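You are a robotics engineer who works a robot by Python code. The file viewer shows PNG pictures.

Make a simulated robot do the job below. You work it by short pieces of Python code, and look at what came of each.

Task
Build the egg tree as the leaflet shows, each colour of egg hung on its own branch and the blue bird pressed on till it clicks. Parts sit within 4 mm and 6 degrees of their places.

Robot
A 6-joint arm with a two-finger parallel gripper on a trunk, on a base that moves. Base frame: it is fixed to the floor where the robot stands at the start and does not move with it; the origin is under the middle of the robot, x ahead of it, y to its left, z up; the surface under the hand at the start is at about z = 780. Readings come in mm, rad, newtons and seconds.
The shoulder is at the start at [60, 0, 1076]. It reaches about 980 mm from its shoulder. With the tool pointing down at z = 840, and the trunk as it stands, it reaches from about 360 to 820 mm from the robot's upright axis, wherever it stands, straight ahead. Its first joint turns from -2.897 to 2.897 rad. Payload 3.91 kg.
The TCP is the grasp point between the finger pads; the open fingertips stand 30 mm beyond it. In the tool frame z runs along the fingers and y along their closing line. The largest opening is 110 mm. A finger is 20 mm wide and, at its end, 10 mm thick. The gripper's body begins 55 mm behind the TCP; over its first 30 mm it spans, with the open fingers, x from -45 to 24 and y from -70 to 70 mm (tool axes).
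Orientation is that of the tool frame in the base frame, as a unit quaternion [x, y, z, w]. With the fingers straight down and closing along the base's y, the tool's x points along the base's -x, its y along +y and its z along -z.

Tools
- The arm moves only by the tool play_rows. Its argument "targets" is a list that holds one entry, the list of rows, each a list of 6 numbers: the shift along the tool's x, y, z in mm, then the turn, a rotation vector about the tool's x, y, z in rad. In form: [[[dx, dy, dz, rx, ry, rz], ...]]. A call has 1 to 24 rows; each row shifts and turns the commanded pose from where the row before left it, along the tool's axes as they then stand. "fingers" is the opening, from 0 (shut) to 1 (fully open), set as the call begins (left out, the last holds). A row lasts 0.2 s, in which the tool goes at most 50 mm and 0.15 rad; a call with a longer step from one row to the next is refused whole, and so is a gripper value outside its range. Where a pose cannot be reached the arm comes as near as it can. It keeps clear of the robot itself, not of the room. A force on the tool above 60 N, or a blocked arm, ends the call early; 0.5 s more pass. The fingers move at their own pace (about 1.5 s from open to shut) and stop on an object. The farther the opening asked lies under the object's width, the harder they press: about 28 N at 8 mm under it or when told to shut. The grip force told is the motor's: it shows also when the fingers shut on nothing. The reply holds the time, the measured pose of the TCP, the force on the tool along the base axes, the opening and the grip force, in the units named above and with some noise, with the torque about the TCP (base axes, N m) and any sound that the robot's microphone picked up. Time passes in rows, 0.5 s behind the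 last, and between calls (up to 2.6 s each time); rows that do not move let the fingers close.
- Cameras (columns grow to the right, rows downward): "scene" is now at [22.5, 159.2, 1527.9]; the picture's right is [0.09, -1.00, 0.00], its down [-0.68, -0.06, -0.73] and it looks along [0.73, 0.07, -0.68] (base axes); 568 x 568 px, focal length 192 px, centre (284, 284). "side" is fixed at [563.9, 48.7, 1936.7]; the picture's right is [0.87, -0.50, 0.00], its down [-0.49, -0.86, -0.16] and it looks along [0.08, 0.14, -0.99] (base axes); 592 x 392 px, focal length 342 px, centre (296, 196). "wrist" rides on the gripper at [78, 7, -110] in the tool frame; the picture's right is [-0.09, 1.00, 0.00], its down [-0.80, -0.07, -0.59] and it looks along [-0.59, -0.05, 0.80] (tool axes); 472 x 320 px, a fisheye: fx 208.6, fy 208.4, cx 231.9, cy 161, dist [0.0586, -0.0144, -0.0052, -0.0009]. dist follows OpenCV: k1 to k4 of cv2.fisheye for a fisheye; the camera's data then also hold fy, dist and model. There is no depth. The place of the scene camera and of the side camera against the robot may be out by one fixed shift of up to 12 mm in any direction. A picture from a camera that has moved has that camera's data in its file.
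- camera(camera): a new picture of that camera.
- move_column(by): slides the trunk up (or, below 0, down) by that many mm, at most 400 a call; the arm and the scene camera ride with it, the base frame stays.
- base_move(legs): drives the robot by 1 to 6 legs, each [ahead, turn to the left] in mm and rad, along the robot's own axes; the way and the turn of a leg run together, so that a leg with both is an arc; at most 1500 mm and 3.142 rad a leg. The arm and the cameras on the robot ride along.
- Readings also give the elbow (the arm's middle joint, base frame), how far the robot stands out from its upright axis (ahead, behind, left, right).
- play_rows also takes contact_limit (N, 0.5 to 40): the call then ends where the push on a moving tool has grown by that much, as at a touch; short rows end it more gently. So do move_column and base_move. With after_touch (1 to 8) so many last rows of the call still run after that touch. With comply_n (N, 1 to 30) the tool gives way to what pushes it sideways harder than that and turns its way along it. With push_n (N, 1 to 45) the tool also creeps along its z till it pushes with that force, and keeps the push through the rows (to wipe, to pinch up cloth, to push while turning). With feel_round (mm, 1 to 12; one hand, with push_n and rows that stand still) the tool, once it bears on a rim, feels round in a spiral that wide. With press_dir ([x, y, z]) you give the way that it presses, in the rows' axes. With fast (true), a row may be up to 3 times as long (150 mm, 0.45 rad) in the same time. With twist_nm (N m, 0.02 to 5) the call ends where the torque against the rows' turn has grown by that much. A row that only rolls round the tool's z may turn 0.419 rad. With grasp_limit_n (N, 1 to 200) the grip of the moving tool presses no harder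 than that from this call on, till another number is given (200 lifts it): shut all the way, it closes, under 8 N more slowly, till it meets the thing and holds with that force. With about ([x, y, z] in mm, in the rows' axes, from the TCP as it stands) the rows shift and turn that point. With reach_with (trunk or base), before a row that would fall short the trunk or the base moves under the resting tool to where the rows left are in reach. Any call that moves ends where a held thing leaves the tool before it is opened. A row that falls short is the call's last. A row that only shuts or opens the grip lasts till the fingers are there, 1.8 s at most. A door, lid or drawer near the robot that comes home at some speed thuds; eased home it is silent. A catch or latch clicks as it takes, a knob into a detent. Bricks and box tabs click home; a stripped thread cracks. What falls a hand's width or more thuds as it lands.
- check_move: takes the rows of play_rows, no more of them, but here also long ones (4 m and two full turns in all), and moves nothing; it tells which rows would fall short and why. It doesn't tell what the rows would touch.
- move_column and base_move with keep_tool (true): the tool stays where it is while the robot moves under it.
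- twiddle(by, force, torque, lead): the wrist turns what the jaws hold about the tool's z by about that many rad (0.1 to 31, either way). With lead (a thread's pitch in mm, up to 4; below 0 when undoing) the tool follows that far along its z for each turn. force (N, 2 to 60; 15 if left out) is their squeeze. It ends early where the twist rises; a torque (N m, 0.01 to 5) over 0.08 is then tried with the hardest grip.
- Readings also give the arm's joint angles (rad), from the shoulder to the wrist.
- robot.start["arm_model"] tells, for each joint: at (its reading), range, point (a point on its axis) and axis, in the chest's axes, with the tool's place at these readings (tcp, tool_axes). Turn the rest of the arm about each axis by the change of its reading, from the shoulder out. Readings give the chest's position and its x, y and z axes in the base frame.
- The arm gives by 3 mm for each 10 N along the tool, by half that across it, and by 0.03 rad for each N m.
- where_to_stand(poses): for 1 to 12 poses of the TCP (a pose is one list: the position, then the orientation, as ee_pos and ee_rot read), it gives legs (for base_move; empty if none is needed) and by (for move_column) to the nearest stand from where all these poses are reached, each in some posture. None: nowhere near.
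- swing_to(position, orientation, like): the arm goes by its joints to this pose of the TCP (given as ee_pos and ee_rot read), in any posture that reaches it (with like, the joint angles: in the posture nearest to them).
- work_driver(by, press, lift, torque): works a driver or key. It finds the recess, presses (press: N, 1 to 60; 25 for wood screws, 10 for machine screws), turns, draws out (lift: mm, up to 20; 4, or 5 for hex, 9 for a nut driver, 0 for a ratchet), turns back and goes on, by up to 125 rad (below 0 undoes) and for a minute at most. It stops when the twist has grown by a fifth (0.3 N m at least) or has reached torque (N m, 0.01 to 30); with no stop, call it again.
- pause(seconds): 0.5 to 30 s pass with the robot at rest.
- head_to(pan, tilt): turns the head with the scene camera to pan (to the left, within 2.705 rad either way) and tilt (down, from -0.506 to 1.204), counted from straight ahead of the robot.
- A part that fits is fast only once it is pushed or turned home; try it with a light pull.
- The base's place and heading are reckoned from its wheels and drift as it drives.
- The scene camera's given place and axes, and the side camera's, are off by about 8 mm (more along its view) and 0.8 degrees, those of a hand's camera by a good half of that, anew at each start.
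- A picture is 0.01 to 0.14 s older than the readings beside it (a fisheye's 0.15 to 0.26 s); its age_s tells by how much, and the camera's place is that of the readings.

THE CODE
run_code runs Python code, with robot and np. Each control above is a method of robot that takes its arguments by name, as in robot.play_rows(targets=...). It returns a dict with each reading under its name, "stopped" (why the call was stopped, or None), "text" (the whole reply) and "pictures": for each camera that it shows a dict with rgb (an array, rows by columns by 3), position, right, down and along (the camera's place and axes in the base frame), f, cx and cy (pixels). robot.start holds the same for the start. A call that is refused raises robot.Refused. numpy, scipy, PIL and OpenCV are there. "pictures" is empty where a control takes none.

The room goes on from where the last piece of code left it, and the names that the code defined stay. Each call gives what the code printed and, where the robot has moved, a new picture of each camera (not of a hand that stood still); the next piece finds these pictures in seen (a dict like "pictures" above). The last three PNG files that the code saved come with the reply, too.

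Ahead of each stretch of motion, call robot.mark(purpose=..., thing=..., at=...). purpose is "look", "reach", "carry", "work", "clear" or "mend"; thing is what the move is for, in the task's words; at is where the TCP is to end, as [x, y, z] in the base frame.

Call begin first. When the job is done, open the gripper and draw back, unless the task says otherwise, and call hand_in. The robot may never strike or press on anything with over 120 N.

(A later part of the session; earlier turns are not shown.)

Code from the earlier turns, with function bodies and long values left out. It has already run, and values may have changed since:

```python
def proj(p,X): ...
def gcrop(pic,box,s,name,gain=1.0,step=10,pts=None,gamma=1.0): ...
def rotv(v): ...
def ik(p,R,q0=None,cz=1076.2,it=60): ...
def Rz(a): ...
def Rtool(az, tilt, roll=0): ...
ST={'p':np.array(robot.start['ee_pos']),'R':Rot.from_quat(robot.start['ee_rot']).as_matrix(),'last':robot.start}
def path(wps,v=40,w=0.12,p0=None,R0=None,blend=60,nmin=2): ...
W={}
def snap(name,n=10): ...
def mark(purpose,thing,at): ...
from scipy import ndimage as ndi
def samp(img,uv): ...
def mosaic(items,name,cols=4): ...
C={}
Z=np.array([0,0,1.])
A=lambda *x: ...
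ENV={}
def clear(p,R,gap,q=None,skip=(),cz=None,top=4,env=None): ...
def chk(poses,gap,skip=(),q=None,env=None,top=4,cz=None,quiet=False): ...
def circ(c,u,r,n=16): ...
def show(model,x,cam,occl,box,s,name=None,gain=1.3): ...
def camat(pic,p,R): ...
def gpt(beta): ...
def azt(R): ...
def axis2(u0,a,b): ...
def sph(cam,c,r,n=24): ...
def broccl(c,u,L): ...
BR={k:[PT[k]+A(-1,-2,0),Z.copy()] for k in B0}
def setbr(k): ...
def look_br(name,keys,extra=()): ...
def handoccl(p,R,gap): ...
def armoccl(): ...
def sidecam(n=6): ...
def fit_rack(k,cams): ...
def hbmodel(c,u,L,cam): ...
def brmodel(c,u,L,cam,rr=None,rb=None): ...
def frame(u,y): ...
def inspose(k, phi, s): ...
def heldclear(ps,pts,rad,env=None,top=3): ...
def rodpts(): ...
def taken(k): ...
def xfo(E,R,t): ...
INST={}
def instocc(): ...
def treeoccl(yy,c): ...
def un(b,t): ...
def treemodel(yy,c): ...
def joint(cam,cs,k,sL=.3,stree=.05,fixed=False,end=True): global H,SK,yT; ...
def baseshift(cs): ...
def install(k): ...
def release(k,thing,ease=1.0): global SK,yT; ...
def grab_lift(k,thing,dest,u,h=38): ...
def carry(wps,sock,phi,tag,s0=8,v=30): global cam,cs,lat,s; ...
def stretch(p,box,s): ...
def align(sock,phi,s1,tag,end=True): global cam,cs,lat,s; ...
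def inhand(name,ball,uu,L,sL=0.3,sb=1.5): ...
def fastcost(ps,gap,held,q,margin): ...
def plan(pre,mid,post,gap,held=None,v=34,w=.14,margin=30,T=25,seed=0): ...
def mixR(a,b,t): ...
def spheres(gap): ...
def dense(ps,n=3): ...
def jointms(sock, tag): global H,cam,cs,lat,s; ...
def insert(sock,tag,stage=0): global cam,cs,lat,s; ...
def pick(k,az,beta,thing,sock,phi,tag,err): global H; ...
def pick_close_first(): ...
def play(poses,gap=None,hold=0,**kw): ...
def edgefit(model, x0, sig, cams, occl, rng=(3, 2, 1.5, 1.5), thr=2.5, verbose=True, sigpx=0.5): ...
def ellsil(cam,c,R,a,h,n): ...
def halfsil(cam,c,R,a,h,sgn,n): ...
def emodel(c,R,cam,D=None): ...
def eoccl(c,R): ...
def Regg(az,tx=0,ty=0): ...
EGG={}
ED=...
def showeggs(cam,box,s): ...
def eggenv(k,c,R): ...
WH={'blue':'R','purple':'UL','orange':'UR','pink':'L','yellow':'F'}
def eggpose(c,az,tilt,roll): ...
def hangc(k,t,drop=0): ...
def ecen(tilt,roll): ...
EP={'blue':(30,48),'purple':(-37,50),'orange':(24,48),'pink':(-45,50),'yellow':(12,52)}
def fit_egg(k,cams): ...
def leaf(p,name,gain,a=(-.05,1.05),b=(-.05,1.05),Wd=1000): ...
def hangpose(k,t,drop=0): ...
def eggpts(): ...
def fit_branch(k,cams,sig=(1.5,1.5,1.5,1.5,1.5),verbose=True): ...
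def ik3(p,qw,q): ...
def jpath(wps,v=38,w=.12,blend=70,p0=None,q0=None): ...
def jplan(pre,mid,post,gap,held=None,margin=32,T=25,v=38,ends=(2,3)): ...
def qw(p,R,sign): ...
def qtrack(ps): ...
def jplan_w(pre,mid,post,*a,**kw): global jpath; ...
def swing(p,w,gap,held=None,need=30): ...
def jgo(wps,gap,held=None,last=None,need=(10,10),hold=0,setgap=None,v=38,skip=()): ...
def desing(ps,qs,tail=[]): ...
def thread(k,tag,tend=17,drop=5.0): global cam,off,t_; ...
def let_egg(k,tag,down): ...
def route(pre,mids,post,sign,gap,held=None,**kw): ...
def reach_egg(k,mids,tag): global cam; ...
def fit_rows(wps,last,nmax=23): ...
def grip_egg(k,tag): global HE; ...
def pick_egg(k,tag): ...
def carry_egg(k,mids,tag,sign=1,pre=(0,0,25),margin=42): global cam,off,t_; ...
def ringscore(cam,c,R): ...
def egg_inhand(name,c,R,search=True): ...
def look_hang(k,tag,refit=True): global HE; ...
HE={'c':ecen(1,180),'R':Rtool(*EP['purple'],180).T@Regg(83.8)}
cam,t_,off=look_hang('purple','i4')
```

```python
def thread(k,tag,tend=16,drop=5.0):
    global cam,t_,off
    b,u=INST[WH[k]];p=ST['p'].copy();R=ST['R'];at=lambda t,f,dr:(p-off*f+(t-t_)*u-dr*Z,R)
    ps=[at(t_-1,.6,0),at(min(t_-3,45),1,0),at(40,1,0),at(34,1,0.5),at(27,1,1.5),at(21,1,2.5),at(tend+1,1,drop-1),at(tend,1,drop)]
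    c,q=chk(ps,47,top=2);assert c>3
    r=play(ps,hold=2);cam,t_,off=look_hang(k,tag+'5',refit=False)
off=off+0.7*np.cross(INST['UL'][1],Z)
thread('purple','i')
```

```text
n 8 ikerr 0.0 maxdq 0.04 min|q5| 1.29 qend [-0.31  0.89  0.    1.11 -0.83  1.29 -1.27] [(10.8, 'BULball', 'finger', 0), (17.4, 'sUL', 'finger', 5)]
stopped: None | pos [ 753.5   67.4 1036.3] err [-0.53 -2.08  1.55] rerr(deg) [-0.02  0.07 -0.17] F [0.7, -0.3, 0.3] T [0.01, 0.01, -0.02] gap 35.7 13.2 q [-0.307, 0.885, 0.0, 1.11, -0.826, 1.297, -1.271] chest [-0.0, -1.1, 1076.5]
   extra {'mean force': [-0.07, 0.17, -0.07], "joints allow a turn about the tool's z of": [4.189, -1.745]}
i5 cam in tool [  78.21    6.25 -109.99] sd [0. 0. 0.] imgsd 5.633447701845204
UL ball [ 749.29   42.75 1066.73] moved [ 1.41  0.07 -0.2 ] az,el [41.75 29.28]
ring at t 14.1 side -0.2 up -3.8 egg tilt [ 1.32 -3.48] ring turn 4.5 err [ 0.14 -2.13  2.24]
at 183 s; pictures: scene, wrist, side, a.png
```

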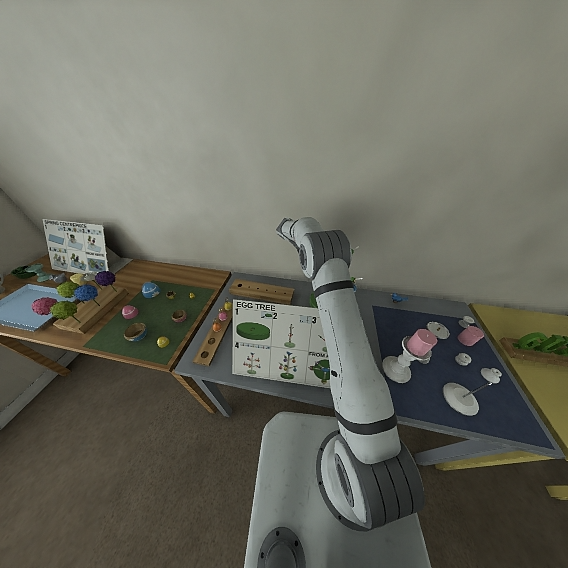

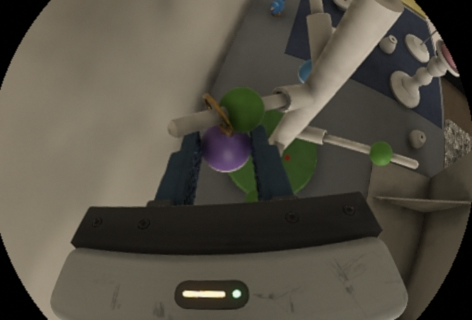

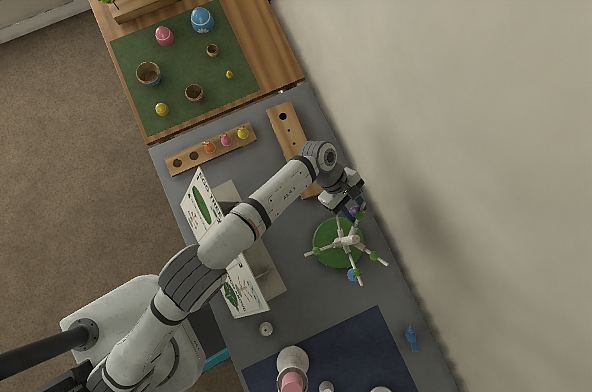

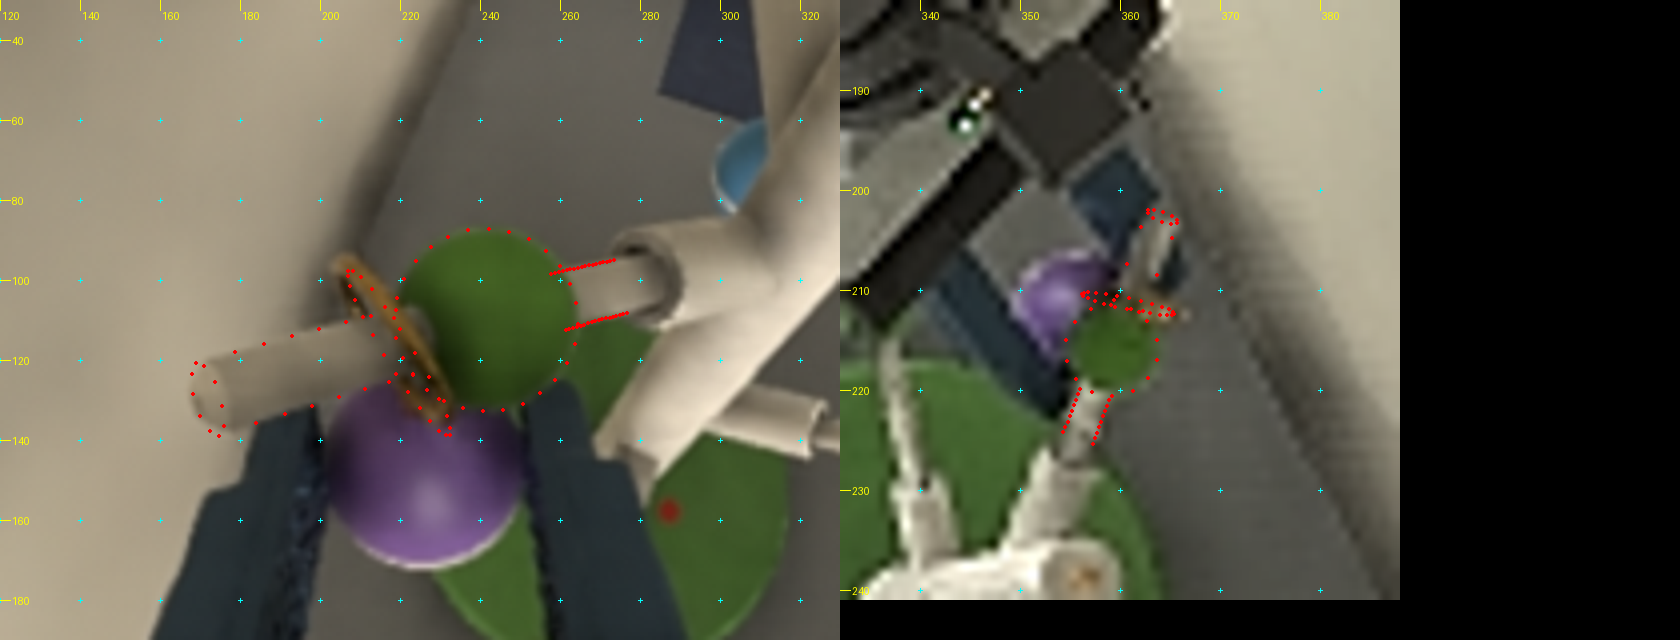

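```python
import inspect
print(ST['p'], azt(ST['R']))
print(EP); print(WH); print(EGG)
```

```text
[ 754.03   69.48 1034.75] [-74.  45.]
{'blue': (30, 48), 'purple': (-37, 50), 'orange': (24, 48), 'pink': (-45, 50), 'yellow': (12, 52)}
{'blue': 'R', 'purple': 'UL', 'orange': 'UR', 'pink': 'L', 'yellow': 'F'}
{'yellow': array([610.5, 485.2, 808.2,  83.8,   0. ,   0. ]), 'pink': array([548. , 492.5, 808.2,  83.8,   0. ,   0. ]), 'orange': array([486.5, 499.1, 808.2,  83.8,   0. ,   0. ])}
at 183 s; pictures: none, as the robot has not moved
```

```python
let_egg('purple','i',1.5)
print(ST['last']['text'])
```

```text
n 5 ikerr 0.0 maxdq 0.02 min|q5| 1.3 qend [-0.38  0.88  0.    1.08 -0.8   1.36 -1.25] [(21.3, 'sUL', 'finger', 0), (23.7, 'BULball', 'finger', 0), (25.4, 'BUL', 'finger', 0), (26.5, 'E_purplering', 'finger', 0)]
stopped: None | pos [ 753.7   69.2 1037. ] err [-0.33 -0.28  3.75] rerr(deg) [ 0.01  0.1  -0.11] F [-0.6, 0.5, 0.2] T [0.02, 0.01, 0.04] gap 35.7 13.4 q [-0.307, 0.888, 0.0, 1.11, -0.826, 1.297, -1.271] chest [-0.0, -1.1, 1076.5]
   extra {"joints allow a turn about the tool's z of": [4.189, -1.745]}
stopped: None | pos [ 754.1   69.3 1036.7] err [ 0.07 -0.18  3.45] rerr(deg) [-0.02  0.07 -0.17] F [0.1, 0.2, -1.3] T [0.0, -0.01, -0.01] gap 54.0 0.1 q [-0.307, 0.888, 0.0, 1.108, -0.826, 1.297, -1.271] chest [0.1, -1.1, 1076.5]
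   extra {'mean force': [0.2, 0.12, 0.06], "joints allow a turn about the tool's z of": [4.189, -1.745]}
stopped: None | pos [ 741.1  110.1 1050.6] err [-0.32 -3.62  1.35] rerr(deg) [-0.02  0.07 -0.17] F [0.2, -0.7, -0.3] T [0.02, 0.0, 0.01] gap 54.0 0.0 q [-0.372, 0.878, 0.0, 1.087, -0.805, 1.361, -1.253] chest [-0.1, -1.1, 1076.5]
   extra {'mean force': [-0.06, 0.1, -0.04], "joints allow a turn about the tool's z of": [4.189, -1.745]}
i6 cam in tool [  78.55    6.96 -110.48] sd [0. 0. 0.] imgsd 3.2620880904791214
UL ball [ 748.15   42.9  1067.59] moved [-1.14  0.15  0.86] az,el [41.16 28.88]
fit [ 754.29   50.75 1018.77   48.49   -1.84   -0.16] 
 sd [0.16 0.35 0.76 1.22 0.42 0.37] n [50, 11] med px 0.32
ring minus ball [5.99 9.55 4.42]
t: 186.7
ee_pos: [741.1, 110.1, 1050.6]
ee_rot: [0.745, -0.546, 0.301, 0.236]
wrist_force: [0.2, -0.7, -0.3]
mean force: [-0.06, 0.1, -0.04]
ft_torque: [0.02, 0.0, 0.01]
finger_gap: 54.0
finger_force: 0.0
joint angles: [-0.372, 0.878, 0.0, 1.087, -0.805, 1.361, -1.253]
elbow: [370.6, 120.8, 1302.9]
joints allow a turn about the tool's z of: [4.189, -1.745]
trunk travel left (down, up): [-501.0, 109.0]
robot x, y, heading: [-0.3, 5.7, 0.0]
stands out: [789.0, 260.0, 316.0, 263.0]
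chest position: [-0.1, -1.1, 1076.5]
chest axes: [[1.0, 0.0001, -0.0001], [-0.0001, 1.0, -0.0001], [0.0001, 0.0001, 1.0]]
head pan, tilt: [0.093, 0.749]
at 187 s; pictures: scene, wrist, side, a.png
```

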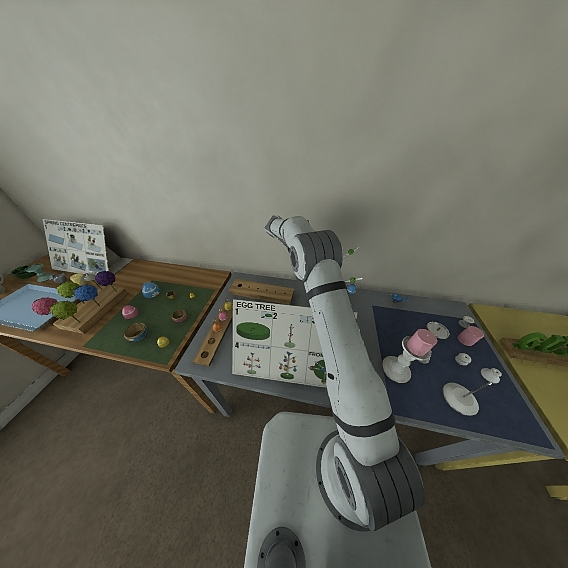

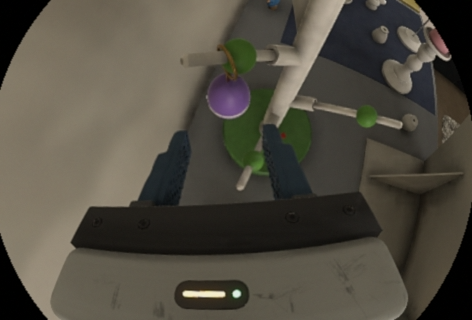

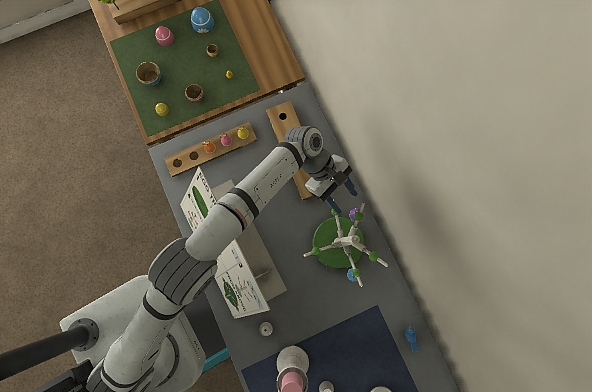

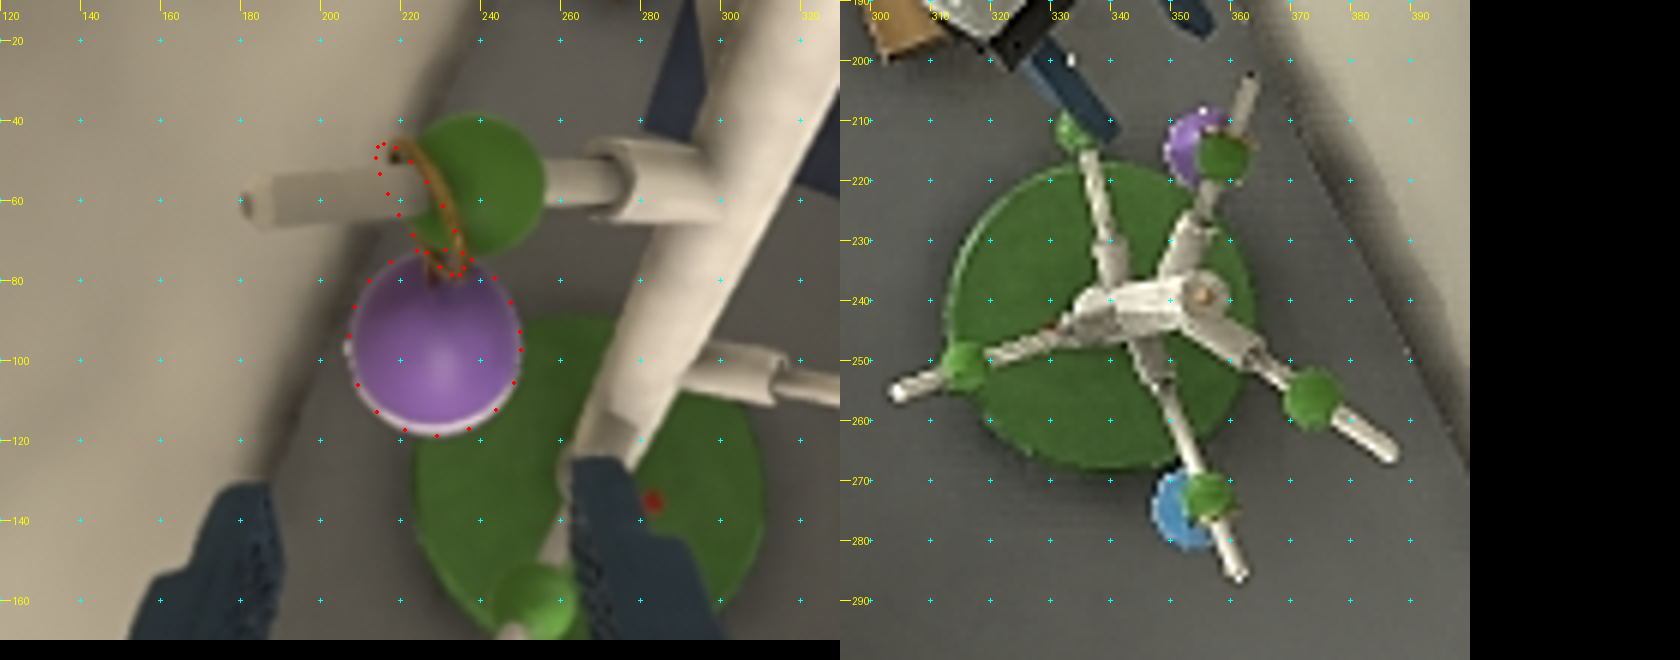

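```python
print(ED)
print(list(ENV))
k='orange'
pE,RE=eggpose(EGG[k][:3],*EP[k],180);pre=pE-42*RE[:,2]+6*Z
print(pE,pre)
ps,c,cm,h,ok=route([],[(690,200,1075),(560,370,1020)],[(pre-25*RE[:,2]+8*Z,RE),(pre,RE)],1,48,T=25,margin=42)
print(c,cm,ok)
```

```text
[18.09 28.59 20.43 53.26 11.89]
['table', 'wall', 'leaflet', 'strut0', 'strut1', 'rack', 'base', 'eggrack', 'yellow', 'yellowring', 'pink', 'pinkring', 'orange', 'orangering', 'candle', 'trunk', 'peg', 'sL', 'sR', 'sF', 'sUL', 'sUR', 'trunk2', 'pricket', 'BL', 'BLball', 'BUL', 'BULball', 'BR', 'BRball', 'BUR', 'BURball', 'nest', 'yellowtop', 'pinktop', 'orangetop', 'BF', 'BFball', 'E_blue', 'E_bluetop', 'E_bluering', 'E_purple', 'E_purpletop', 'E_purplering']
[472.62 492.92 827.94] [444.1  480.22 862.04]
jplan 1853 20059 884 [(array([666., 309., 992.]), array([-0.89,  1.34, -1.05])), (array([538., 505., 911.]), array([-1.51,  1.05, -0.68]))]
n 63 ikerr 0.0 maxdq 0.04 min|q5| 0.56 qend [-1.04  0.8   0.    1.96 -2.2   0.56 -0.42] [(-3.0, 'leaflet', 'body', 59), (9.4, 'orangering', 'finger', 52), (24.3, 'orangetop', 'finger', 62), (24.6, 'pinkring', 'finger', 43)]
n 47 ikerr 0.0 maxdq 0.04 min|q5| 0.65 qend [-1.07  0.76  0.    1.96 -2.03  0.65 -0.49] [(3.9, 'leaflet', 'body', 46), (9.4, 'orangering', 'finger', 44), (24.6, 'pinkring', 'finger', 35), (34.4, 'yellowring', 'finger', 29)]
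[(99,)] rows 21 max turn 0.138 True
-3.0 3.9 True
at 187 s; pictures: scene, wrist, side
```

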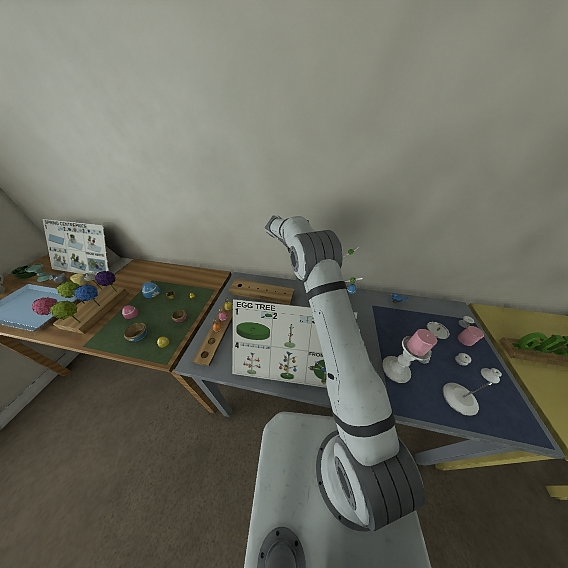

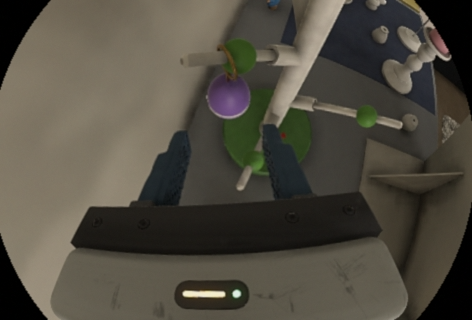

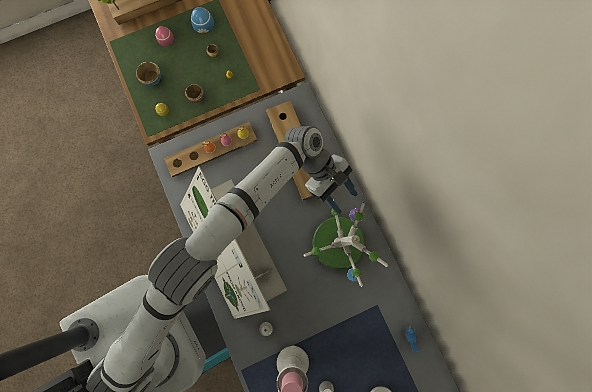

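```python
print(ENV['leaflet'])
def cl3(p,R,gap,sign,skip=()):
    w=qw(p,R,sign)
    q,e=ik(p,R,np.r_[-np.arctan2(p[1],p[0]),.8,0,1.6,w],ST['last']['chest position'][2])
    return sorted(clear(p,R,gap,q,skip,cz=ST['last']['chest position'][2]))[:2],q,e
for k,azs in (('orange',(0,6,12,18,24)),('pink',(-50,-45,-38)),('yellow',(0,6,12))):
  for az in azs:
    for tilt in (44,50,56):
        pE,RE=eggpose(EGG[k][:3],az,tilt,180);pre=pE-42*RE[:,2]+6*Z
        a,q,e=cl3(pE,RE,47,1,(k,k+'top','eggrack',k+'ring'));b,_,_=cl3(pre,RE,47,1,(k,k+'top',k+'ring'))
        HE={'c':ecen(1,180),'R':RE.T@Regg(83.8)};pH,RH=hangpose(k,15,5)
        h,qh,eh=cl3(pH,RH,54,-1 if k=='orange' else 1)
        print(k,az,tilt,a[:1],b[:1],'| hang',azt(RH),h,qh[4:],round(eh,3))
```

```text
('box', array([369.5 , 167.41, 914.05]), array([[ 0.05,  0.5 ,  0.86],
       [ 1.  , -0.02, -0.04],
       [-0.  ,  0.86, -0.5 ]]), array([212., 152.,   3.]))
orange 0 44 [(21.4, 'table', 'finger')] [(37.9, 'eggrack', 'finger')] | hang [28. 44.] [(2.0, 'sUR', 'finger'), (8.6, 'BUR', 'finger')] [-2.06 -0.57 -1.59] 0.0
orange 0 50 [(21.5, 'table', 'finger')] [(34.7, 'eggrack', 'finger')] | hang [28. 50.] [(4.3, 'sUR', 'finger'), (10.5, 'BUR', 'finger')] [-1.79 -0.58 -1.86] 0.0
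orange 0 56 [(20.4, 'eggrack', 'body')] [(31.4, 'eggrack', 'finger')] | hang [28. 56.] [(6.8, 'sUR', 'finger'), (12.4, 'BUR', 'finger')] [-1.55 -0.63 -2.11] 0.0
orange 6 44 [(21.4, 'table', 'finger')] [(35.8, 'leaflet', 'body')] | hang [34. 44.] [(6.1, 'sUR', 'finger'), (11.2, 'BUR', 'finger')] [-2.1  -0.66 -1.65] 0.0
orange 6 50 [(21.5, 'table', 'finger')] [(34.6, 'leaflet', 'body')] | hang [34. 50.] [(8.4, 'sUR', 'finger'), (13.0, 'BUR', 'finger')] [-1.87 -0.68 -1.87] 0.0
orange 6 56 [(20.4, 'eggrack', 'body')] [(31.4, 'eggrack', 'finger')] | hang [34. 56.] [(9.5, 'sUR', 'finger'), (14.6, 'BUR', 'finger')] [-1.67 -0.72 -2.07] 0.0
orange 12 44 [(21.4, 'table', 'finger')] [(22.2, 'leaflet', 'body')] | hang [40. 44.] [(9.6, 'sUR', 'finger'), (14.0, 'BUR', 'finger')] [-2.13 -0.76 -1.7 ] 0.0
orange 12 50 [(21.5, 'table', 'finger')] [(20.0, 'leaflet', 'body')] | hang [40. 50.] [(10.7, 'sUR', 'finger'), (15.6, 'BUR', 'finger')] [-1.94 -0.78 -1.88] 0.0
orange 12 56 [(20.4, 'eggrack', 'body')] [(17.8, 'leaflet', 'body')] | hang [40. 56.] [(11.4, 'sUR', 'finger'), (16.8, 'BUR', 'finger')] [-1.77 -0.82 -2.05] 0.0
orange 18 44 [(21.4, 'table', 'finger')] [(8.9, 'leaflet', 'body')] | hang [46. 44.] [(12.2, 'sUR', 'finger'), (16.8, 'BUR', 'finger')] [-2.17 -0.85 -1.74] 0.0
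orange 18 50 [(21.5, 'table', 'finger')] [(6.2, 'leaflet', 'body')] | hang [46. 50.] [(13.0, 'sUR', 'finger'), (18.0, 'BUR', 'finger')] [-2.   -0.87 -1.9 ] 0.0
orange 18 56 [(20.4, 'eggrack', 'body')] [(2.6, 'leaflet', 'body')] | hang [46. 56.] [(13.2, 'sUR', 'finger'), (18.9, 'BUR', 'finger')] [-1.85 -0.91 -2.04] 0.0
orange 24 44 [(21.4, 'table', 'finger')] [(-0.9, 'leaflet', 'body')] | hang [52. 44.] [(14.9, 'sUR', 'finger'), (18.3, 'BURball', 'finger')] [-2.2  -0.95 -1.78] 0.0
orange 24 50 [(21.5, 'table', 'finger')] [(-0.9, 'leaflet', 'body')] | hang [52. 50.] [(15.2, 'sUR', 'finger'), (20.2, 'BUR', 'finger')] [-2.06 -0.97 -1.92] 0.0
orange 24 56 [(17.9, 'leaflet', 'flange')] [(-1.0, 'leaflet', 'body')] | hang [52. 56.] [(14.9, 'sUR', 'finger'), (20.7, 'BUR', 'finger')] [-1.93 -1.01 -2.04] 0.0
pink -50 44 [(-1.5, 'orangering', 'finger')] [(-1.1, 'orangering', 'finger')] | hang [-57.  44.] [(18.9, 'BL', 'body'), (20.7, 'BLball', 'finger')] [-1.02  0.92 -1.07] 0.0
pink -50 50 [(-2.7, 'orangetop', 'finger')] [(-1.3, 'orangering', 'finger')] | hang [-57.  50.] [(23.2, 'BLball', 'finger'), (24.6, 'BL', 'finger')] [-1.14  0.98 -0.96] 0.0
pink -50 56 [(-7.3, 'orangetop', 'finger')] [(-0.4, 'orangering', 'finger')] | hang [-57.  56.] [(24.1, 'BL', 'finger'), (25.3, 'BLball', 'finger')] [-1.25  1.05 -0.86] 0.0
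pink -45 44 [(-1.2, 'orangering', 'finger')] [(-1.3, 'orangering', 'finger')] | hang [-52.  44.] [(19.7, 'BL', 'body'), (19.8, 'BLball', 'finger')] [-1.08  0.85 -1.07] 0.0
pink -45 50 [(-0.8, 'orangering', 'finger')] [(-1.4, 'orangering', 'finger')] | hang [-52.  50.] [(22.3, 'BLball', 'finger'), (22.4, 'BL', 'finger')] [-1.22  0.91 -0.95] 0.0
pink -45 56 [(-5.2, 'orangetop', 'finger')] [(-1.2, 'orangering', 'finger')] | hang [-52.  56.] [(22.0, 'BL', 'finger'), (24.5, 'BLball', 'finger')] [-1.33  0.98 -0.84] 0.0
pink -38 44 [(-1.1, 'orangering', 'finger')] [(-1.0, 'orangering', 'finger')] | hang [-45.  44.] [(18.6, 'BLball', 'finger'), (19.6, 'BL', 'finger')] [-1.18  0.75 -1.08] 0.0
pink -38 50 [(-1.4, 'orangering', 'finger')] [(-1.3, 'orangering', 'finger')] | hang [-45.  50.] [(19.7, 'BL', 'finger'), (21.2, 'BLball', 'finger')] [-1.33  0.81 -0.92] 0.0
pink -38 56 [(-3.0, 'orangetop', 'finger')] [(-1.4, 'orangering', 'finger')] | hang [-45.  56.] [(19.3, 'BL', 'finger'), (23.5, 'BLball', 'finger')] [-1.46  0.89 -0.79] 0.0
yellow 0 44 [(-0.3, 'orangering', 'body')] [(2.0, 'orangering', 'body')] | hang [-97.  44.] [(5.9, 'BF', 'finger'), (14.3, 'BFball', 'finger')] [-0.73  1.26 -0.74] 0.0
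yellow 0 50 [(-6.4, 'orangering', 'flange')] [(-1.1, 'orangering', 'body')] | hang [-97.  50.] [(8.2, 'BF', 'finger'), (17.3, 'BFball', 'finger')] [-0.79  1.34 -0.7 ] 0.0
yellow 0 56 [(-18.5, 'orangering', 'flange')] [(-1.4, 'orangering', 'body')] | hang [-97.  56.] [(10.7, 'BF', 'finger'), (20.0, 'BFball', 'finger')] [-0.84  1.42 -0.66] 0.0
yellow 6 44 [(-0.9, 'pinkring', 'body')] [(1.1, 'orangering', 'body')] | hang [-91.  44.] [(10.0, 'BF', 'finger'), (15.2, 'BFball', 'finger')] [-0.79  1.19 -0.77] 0.0
yellow 6 50 [(-1.2, 'orangering', 'flange')] [(-0.7, 'orangering', 'body')] | hang [-91.  50.] [(12.3, 'BF', 'finger'), (18.1, 'BFball', 'finger')] [-0.85  1.27 -0.72] 0.0
yellow 6 56 [(-10.7, 'orangering', 'flange')] [(-0.8, 'orangering', 'body')] | hang [-91.  56.] [(13.4, 'BF', 'finger'), (20.7, 'BFball', 'finger')] [-0.91  1.35 -0.67] 0.0
yellow 12 44 [(0.6, 'orangering', 'body')] [(0.9, 'pinkring', 'finger')] | hang [-85.  44.] [(13.5, 'BF', 'finger'), (16.2, 'BFball', 'finger')] [-0.85  1.12 -0.8 ] 0.0
yellow 12 50 [(-0.6, 'orangering', 'body')] [(-1.0, 'orangering', 'body')] | hang [-85.  50.] [(14.6, 'BF', 'finger'), (19.0, 'BFball', 'finger')] [-0.92  1.2  -0.73] 0.0
yellow 12 56 [(-0.5, 'orangering', 'flange')] [(-0.7, 'pinkring', 'finger')] | hang [-85.  56.] [(15.3, 'BF', 'finger'), (21.4, 'sF', 'finger')] [-0.98  1.28 -0.68] 0.0
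at 187 s; pictures: none, as the robot has not moved
```

```python
EP['orange']=(14,50);k='orange'
pE,RE=eggpose(EGG[k][:3],*EP[k],180)
for a,b in ((42,6),(36,10),(32,14),(36,30),(40,45),(45,60)):
    pre=pE-a*RE[:,2]+b*Z;print(a,b,cl3(pre,RE,47,1)[0],cl3(pre+A(0,15,0),RE,47,1)[0])
pre=pE-38*RE[:,2]+10*Z
ps,c,cm,h,ok=route([],[(666,309,1000),(520,505,950)],[(pE-42*RE[:,2]+42*Z+A(0,10,0),RE),(pre,RE)],1,48,T=25,margin=42)
print(c,cm,ok)
for p,R in ps: print(p,azt(R))
```

```text
42 6 [(15.0, 'leaflet', 'body'), (22.0, 'orangering', 'finger')] [(12.3, 'orangering', 'finger'), (15.5, 'orangetop', 'finger')]
36 10 [(16.1, 'leaflet', 'body'), (20.5, 'orangering', 'finger')] [(10.0, 'orangering', 'finger'), (12.2, 'orangetop', 'finger')]
32 14 [(16.1, 'leaflet', 'body'), (19.5, 'orangering', 'finger')] [(8.8, 'orangering', 'finger'), (10.8, 'orangetop', 'finger')]
36 30 [(18.3, 'leaflet', 'body'), (19.3, 'orangering', 'finger')] [(9.9, 'orangering', 'finger'), (25.6, 'orangetop', 'finger')]
40 45 [(19.6, 'leaflet', 'body'), (26.1, 'orangering', 'finger')] [(17.0, 'orangering', 'finger'), (34.2, 'leaflet', 'body')]
45 60 [(21.0, 'leaflet', 'body'), (37.5, 'orangering', 'finger')] [(30.2, 'orangering', 'finger'), (35.9, 'leaflet', 'body')]
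jplan 2086 3357 787 [(array([619., 403., 964.]), array([-1.14,  1.16, -1.06])), (array([549., 497., 954.]), array([-1.42,  0.96, -0.92]))]
n 57 ikerr 0.0 maxdq 0.04 min|q5| 0.65 qend [-1.1   0.84  0.    1.89 -1.91  0.66 -0.52] [(15.7, 'leaflet', 'body', 56), (19.9, 'orangering', 'finger', 51), (23.5, 'orangetop', 'finger', 56), (25.9, 'orange', 'finger', 56)]
n 41 ikerr 0.0 maxdq 0.04 min|q5| 0.72 qend [-1.1   0.79  0.    1.81 -1.71  0.72 -0.71] [(22.9, 'orangering', 'finger', 40), (34.6, 'leaflet', 'body', 40), (42.2, 'pinkring', 'finger', 36), (50.8, 'orangetop', 'finger', 40)]
[(99,)] rows 19 max turn 0.126 True
15.7 22.9 True
[ 736.21  126.02 1045.61] [-73.  46.]
[ 725.8   150.63 1038.33] [-70.  47.]
[ 712.79  181.39 1029.23] [-67.  49.]
[ 699.78  212.14 1020.13] [-63.  50.]
[ 686.77  242.9  1011.03] [-59.  51.]
[ 673.76  273.66 1001.92] [-54.  53.]
[660.75 304.42 992.82] [-50.  54.]
[647.73 335.18 983.72] [-46.  55.]
[634.44 365.82 974.85] [-41.  56.]
[619.18 395.66 967.58] [-35.  57.]
[601.7  424.6  962.12] [-29.  58.]
[581.98 452.58 958.46] [-22.  59.]
[559.6  475.38 953.2 ] [-15.  59.]
[534.28 490.09 944.07] [-8. 59.]
[506.   496.73 931.06] [-1. 57.]
[475.49 497.27 915.12] [ 6. 54.]
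[446.91 496.89 897.96] [12. 51.]
[441.7  491.79 875.15] [14. 50.]
[442.85 488.22 861.82] [14. 50.]
at 187 s; pictures: scene, wrist, side
```

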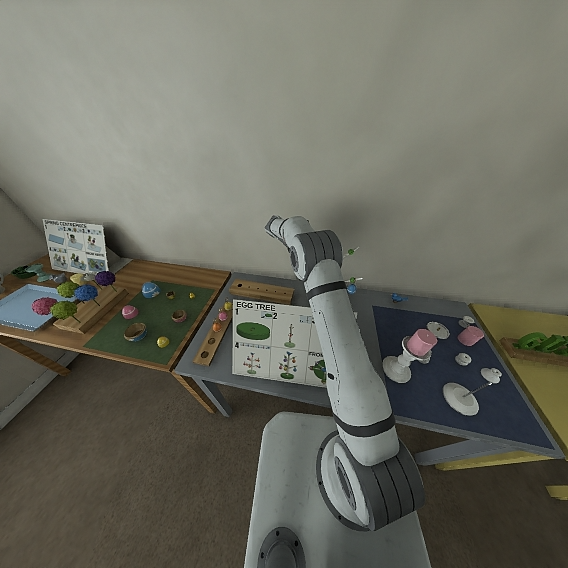

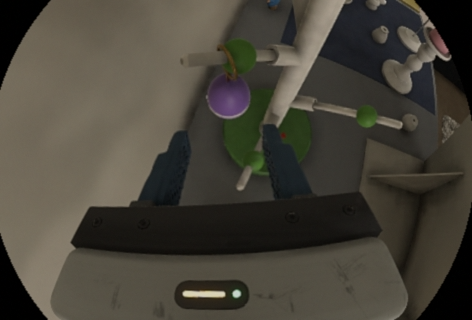

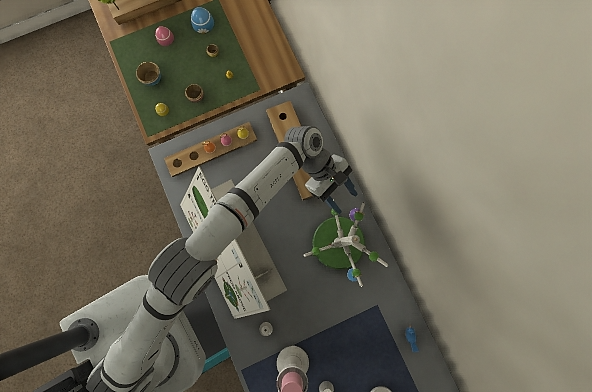

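```python
tag='j'
mark('reach','orange egg',pE);r=play(ps,gap=47,hold=1);assert not r['stopped']
cam=look_br(tag+'1',BR);EGG[k]=fit_egg(k,[cam]);print('err',cam['tp']-ST['p']);showeggs(cam,(130,0,330,200),4).save('a.png')
```

```text
stopped: None | pos [444.9 486.2 862.6] err [ 2.05 -2.02  0.78] rerr(deg) [-0.09  0.06  0.03] F [-0.1, -0.4, -0.4] T [-0.01, 0.03, 0.01] gap 45.9 0.0 q [-1.094, 0.831, 0.0, 1.897, -1.911, 0.658, -0.52] chest [-0.3, -1.1, 1076.5]
   extra {"joints allow a turn about the tool's z of": [3.491, -2.443]}
j1 cam in tool [  77.87    7.27 -109.2 ] sd [0. 0. 0.] imgsd 4.3023525423994675
fit [485.55 499.03 809.48  86.59  -0.03   0.26] 
 sd [0.25 0.16 0.55 0.77 0.22 0.3 ] n [58] med px 0.265
err [ 2.46 -1.96  1.12]
at 191 s; pictures: scene, wrist, side, a.png
```

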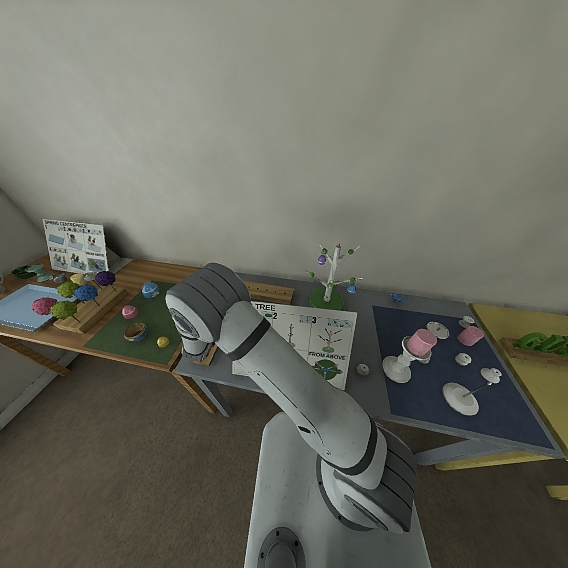

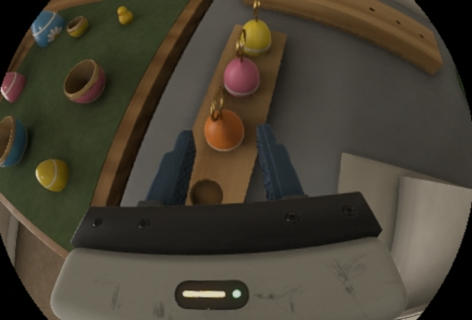

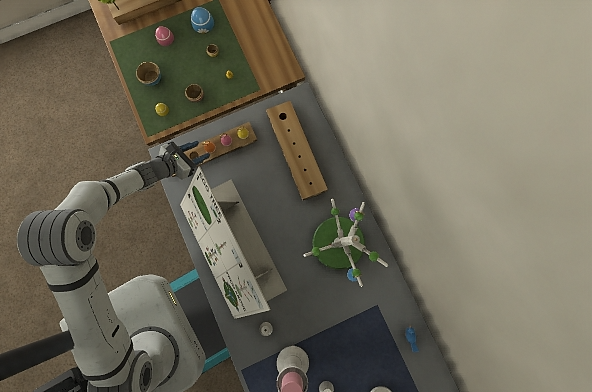

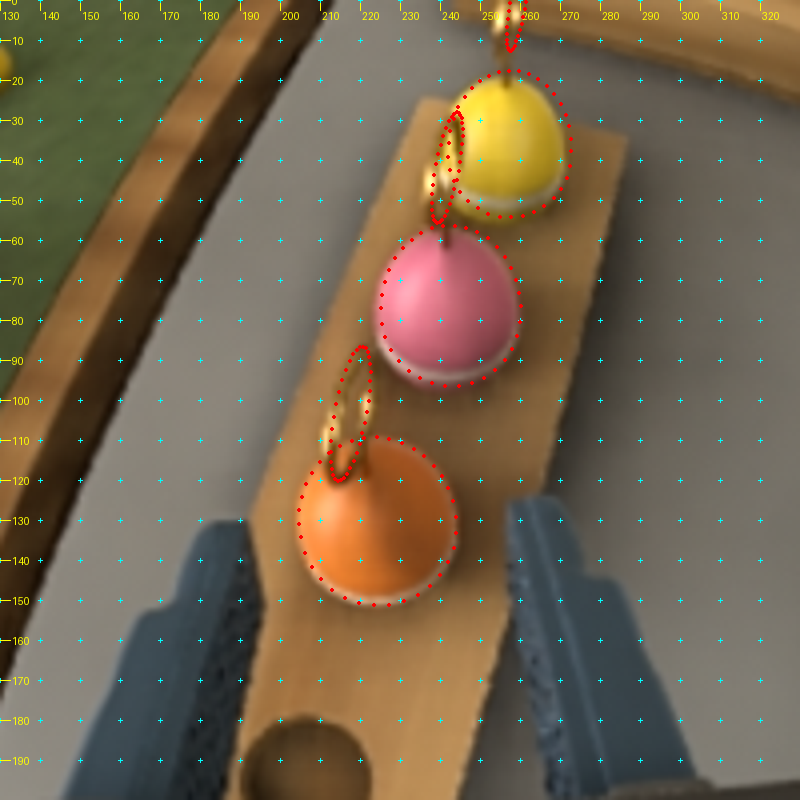

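```python
EGG['orange'][:3]=0.6*EGG['orange'][:3]+0.4*A(486.5,499.1,808.2)
pick_egg('orange','j')
print(HE)
```

```text
n 6 ikerr 0.0 maxdq 0.02 min|q5| 0.65 qend [-1.06  0.93  0.    1.8  -1.96  0.65 -0.5 ] [(15.6, 'leaflet', 'body', 0), (20.9, 'orangering', 'finger', 0), (21.9, 'table', 'finger', 5), (28.2, 'pink', 'finger', 5)]
stopped: None | pos [470.3 495.2 826.7] err [ 0.51 -0.6  -1.13] rerr(deg) [-0.09  0.06  0.03] F [-0.2, 0.1, 1.1] T [0.02, 0.02, 0.01] gap 45.9 0.0 q [-1.056, 0.932, 0.0, 1.806, -1.965, 0.648, -0.496] chest [-0.0, -0.9, 1076.5]
   extra {"joints allow a turn about the tool's z of": [3.491, -2.443]}
j2 cam in tool [  78.63    6.93 -108.92] sd [0. 0. 0.] imgsd 1.5872182646449362
fit [487.48 500.99 808.41  85.19   0.56  -1.53] 
 sd [0.18 0.12 0.46 0.58 0.16 0.27] n [60] med px 0.26
egg in tool [-3.22 -1.43 25.41]
stopped: None | pos [470.9 495.4 828.5] err [-0.01 -2.16  0.27] rerr(deg) [-0.01 -0.19 -0.07] F [-0.7, -0.4, 1.4] T [0.0, 0.03, 0.03] gap 34.7 13.3 q [-1.058, 0.934, 0.0, 1.798, -1.958, 0.646, -0.504] chest [-0.2, -1.1, 1076.5]
   extra {'mean force': [-0.09, 0.35, 0.67], "joints allow a turn about the tool's z of": [3.491, -2.443]}
stopped: None | pos [470.2 495.  862.2] err [-0.71 -2.56 -0.03] rerr(deg) [0.02 0.07 0.08] F [0.6, 0.2, -0.2] T [0.02, 0.04, -0.03] gap 34.7 13.2 q [-1.058, 0.859, 0.0, 1.826, -1.897, 0.628, -0.579] chest [-0.2, -1.1, 1076.5]
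   extra {"joints allow a turn about the tool's z of": [3.491, -2.443]}
j3 cam in tool [  77.77    6.62 -108.42] sd [0. 0. 0.] imgsd 2.6874174596421447
ring search 1.04 0.0 0 3 centre [-5.32  0.42 22.4 ]
ring search 1.0 0.0 0 0 centre [-5.03  0.44 21.9 ]
{'c': array([-5.09,  0.56, 21.87]), 'R': array([[ 0.21, -0.61,  0.76],
       [-0.95, -0.33,  0.  ],
       [ 0.25, -0.72, -0.65]])}
at 195 s; pictures: scene, wrist, side, b.png
```

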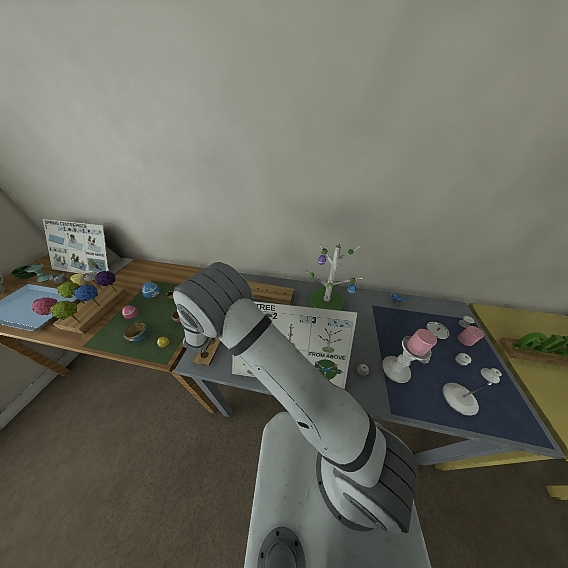

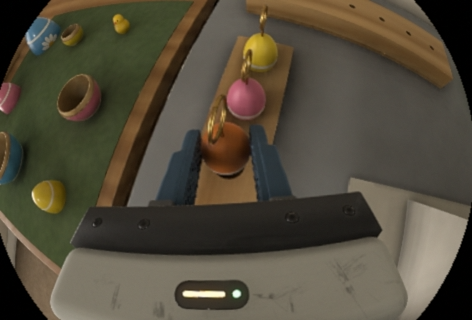

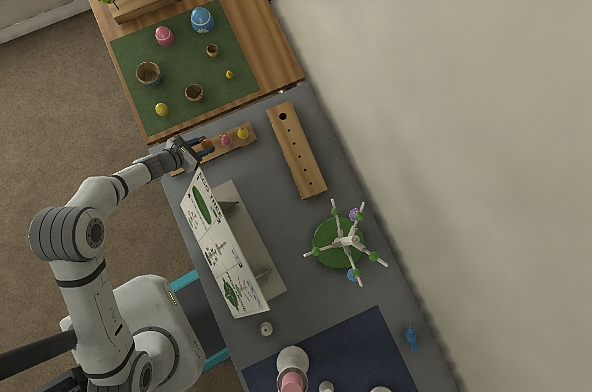

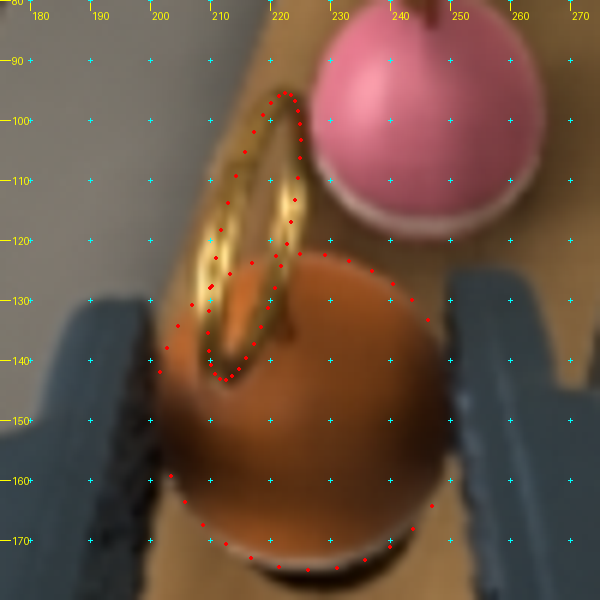

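```python
k='orange'
pH,RH=hangpose(k,54,1.5);print(pH,azt(RH),qw(pH,RH,-1),qw(pH,RH,1))
ps,c,cm,h,ok=route([(ST['p']+A(0,6,30),ST['R'])],[(470,440,1060),(540,60,1130),(660,-170,1110)],[(hangpose(k,74,1.5)[0],RH),(pH,RH)],-1,36,eggpts(),T=35,margin=42)
print(c,cm,h,ok)
for p,R in ps: print(p,azt(R))
```

```text
[ 729.88 -109.87 1079.55] [41. 50.] [-2.04 -0.85 -1.78] [1.1  0.85 1.36]
jplan 1891 11095 1192 [(array([ 460.,  539., 1072.]), array([-1.37,  0.72, -1.12])), (array([ 569.,   73., 1135.]), array([-1.78, -0.23, -1.59])), (array([ 656.,  -95., 1094.]), array([-2.06, -0.72, -1.67]))]
bend score 0.87 -0.018 0.004
n 69 ikerr 0.0 maxdq 1.03 min|q5| 0.01 qend [ 0.37  0.61  0.    1.54 -2.04 -0.85 -1.78] [(8.4, 'BURball', 'finger', 63), (13.7, 'BUR', 'finger', 68), (23.1, 'leaflet', 'body', 0), (31.3, 'sUR', 'finger', 61)]
n 53 ikerr 0.0 maxdq 1.03 min|q5| 0.01 qend [ 0.36  0.45  0.    1.75 -2.06 -0.75 -1.69] [(23.6, 'BURball', 'finger', 52), (30.4, 'BUR', 'finger', 52), (32.4, 'sUR', 'finger', 52), (41.5, 'leaflet', 'body', 13)]
[(15.0, 'BUR', 62), (16.6, 'BURball', 61), (31.7, 'eggrack', 0), (32.7, 'pinkring', 1)] rows 23 max turn 0.085 True
8.4 23.6 15.0 True
[470.9  501.22 880.51] [14. 50.]
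[469.44 508.5  917.03] [14. 51.]
[466.72 517.6  962.66] [13. 53.]
[ 464.03  526.6  1008.22] [13. 54.]
[ 463.94  524.93 1045.97] [13. 54.]
[ 468.23  505.24 1070.55] [14. 53.]
[ 476.89  467.62 1082.01] [16. 52.]
[ 487.35  422.61 1088.08] [17. 51.]
[ 497.8   377.6  1094.14] [19. 50.]
[ 508.26  332.59 1100.2 ] [21. 49.]
[ 518.72  287.58 1106.26] [22. 48.]
[ 529.18  242.57 1112.32] [23. 48.]
[ 539.64  197.56 1118.38] [23. 48.]
[ 550.1   152.55 1124.44] [22. 49.]
[ 561.52  107.96 1129.04] [22. 49.]
[ 576.34   64.86 1128.5 ] [22. 48.]
[ 594.68   23.29 1122.64] [24. 47.]
[ 615.57  -17.16 1112.9 ] [27. 47.]
[ 636.59  -57.56 1102.98] [30. 46.]
[ 663.49  -91.71 1095.15] [34. 46.]
[ 702.55 -112.95 1091.63] [38. 48.]
[ 733.37 -122.44 1088.51] [40. 50.]
[ 729.88 -109.87 1079.55] [41. 50.]
at 195 s; pictures: scene, wrist, side
```

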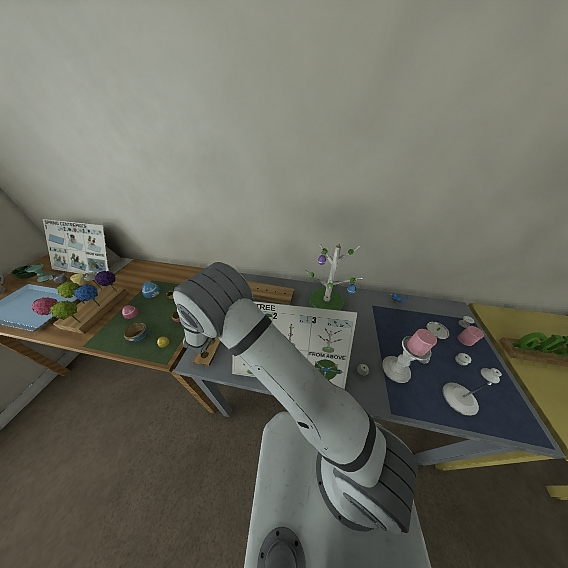

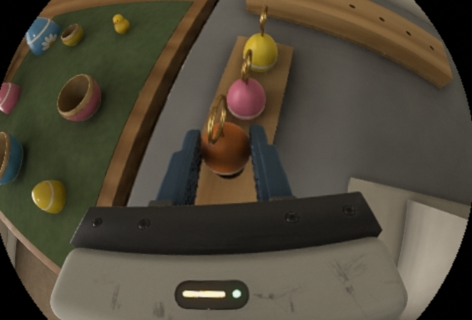

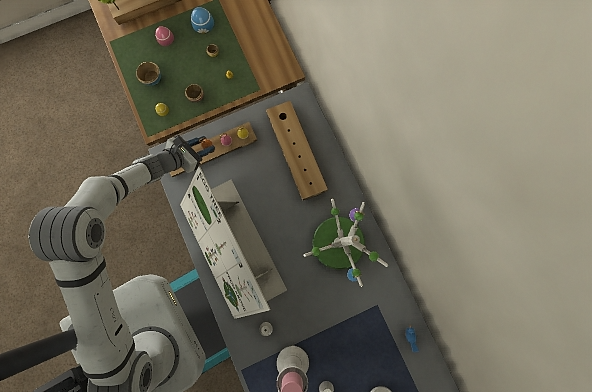

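```python
def lagged(ps,tau=0.27):
    # positions as smoothed by the arm's lag (box filter over about 0.3 s)
    d=dense(ps);P=np.array([ST['p']]*3+[p for p,R in d]+[d[-1][0]]*3);P=ndi.uniform_filter1d(P,5,axis=0,mode='nearest')[3:-3]
    return [(p,R) for p,(_,R) in zip(P,d)]
pH,RH=hangpose(k,56,1.5);hz=RH[:,2]*[1,1,0];hz/=np.linalg.norm(hz)
ps,c,cm,h,ok=route([(ST['p']+A(0,6,34),ST['R'])],[(462,520,1065),(555,80,1130),(645,-112,1104)],[(hangpose(k,86,1.5)[0]-22*hz,RH),(pH,RH)],-1,36,eggpts(),T=35,margin=38)
print(c,cm,h,ok);chk(lagged(ps),36);print(heldclear(lagged(ps)[:-2],*eggpts(),top=4))
for p,R in ps: print(p,azt(R))
```

```text
jplan 1843 2186 1172 [(array([ 573.,  547., 1022.]), array([-1.53,  0.45, -1.17])), (array([ 596.,  106., 1123.]), array([-1.94, -0.42, -1.43])), (array([ 633.,  -74., 1098.]), array([-2.06, -0.78, -1.68]))]
bend score 0.9 -0.018 0
n 69 ikerr 0.0 maxdq 0.06 min|q5| 0.01 qend [ 0.37  0.61  0.    1.54 -2.05 -0.85 -1.78] [(9.4, 'BURball', 'finger', 68), (13.7, 'BUR', 'finger', 68), (23.0, 'leaflet', 'body', 0), (30.2, 'pinkring', 'finger', 3)]
n 53 ikerr 0.0 maxdq 0.05 min|q5| 0.01 qend [ 0.4   0.51  0.    1.65 -2.08 -0.87 -1.73] [(25.3, 'BURball', 'finger', 52), (30.9, 'BUR', 'finger', 52), (34.4, 'trunk2', 'finger', 43), (38.6, 'leaflet', 'body', 8)]
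[(25.0, 'BUR', 61), (26.5, 'BURball', 59), (29.6, 'pinkring', 4), (31.7, 'eggrack', 0)] rows 23 max turn 0.064 True
9.4 25.3 25.0 True
n 69 ikerr 0.0 maxdq 0.05 min|q5| 0.01 qend [ 0.37  0.61  0.    1.53 -2.05 -0.86 -1.78] [(12.2, 'BURball', 'finger', 68), (15.2, 'BUR', 'finger', 68), (23.2, 'leaflet', 'body', 0), (29.8, 'pinkring', 'finger', 2)]
[(14.5, 'BUR', 66), (25.1, 'BURball', 59), (28.9, 'pinkring', 4), (32.9, 'eggrack', 0)]
[470.93 500.81 880.63] [14. 50.]
[484.01 509.12 912.42] [15. 50.]
[512.4  521.17 947.53] [16. 51.]
[540.21 531.96 982.1 ] [18. 52.]
[ 561.12  527.41 1010.06] [21. 52.]
[ 573.35  503.65 1029.76] [23. 52.]
[ 577.51  461.98 1041.75] [26. 50.]
[ 579.94  416.47 1052.09] [28. 49.]
[ 582.36  370.96 1062.43] [31. 47.]
[ 584.79  325.45 1072.76] [33. 47.]
[ 587.21  279.94 1083.1 ] [34. 46.]
[ 589.64  234.43 1093.44] [35. 46.]
[ 592.06  188.91 1103.78] [35. 46.]
[ 595.01  143.41 1112.84] [35. 46.]
[ 600.09   97.94 1116.67] [35. 46.]
[ 607.41   52.5  1114.99] [36. 46.]
[ 616.46    7.09 1109.09] [37. 46.]
[ 626.75  -37.66 1103.16] [39. 46.]
[ 646.16  -77.12 1099.12] [40. 46.]
[ 676.24 -110.39 1097.29] [40. 48.]
[ 711.85 -139.46 1096.5 ] [41. 49.]
[ 727.21 -128.42 1087.72] [41. 50.]
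[ 730.51 -111.45 1080.61] [41. 50.]
at 195 s; pictures: scene, wrist, side
```

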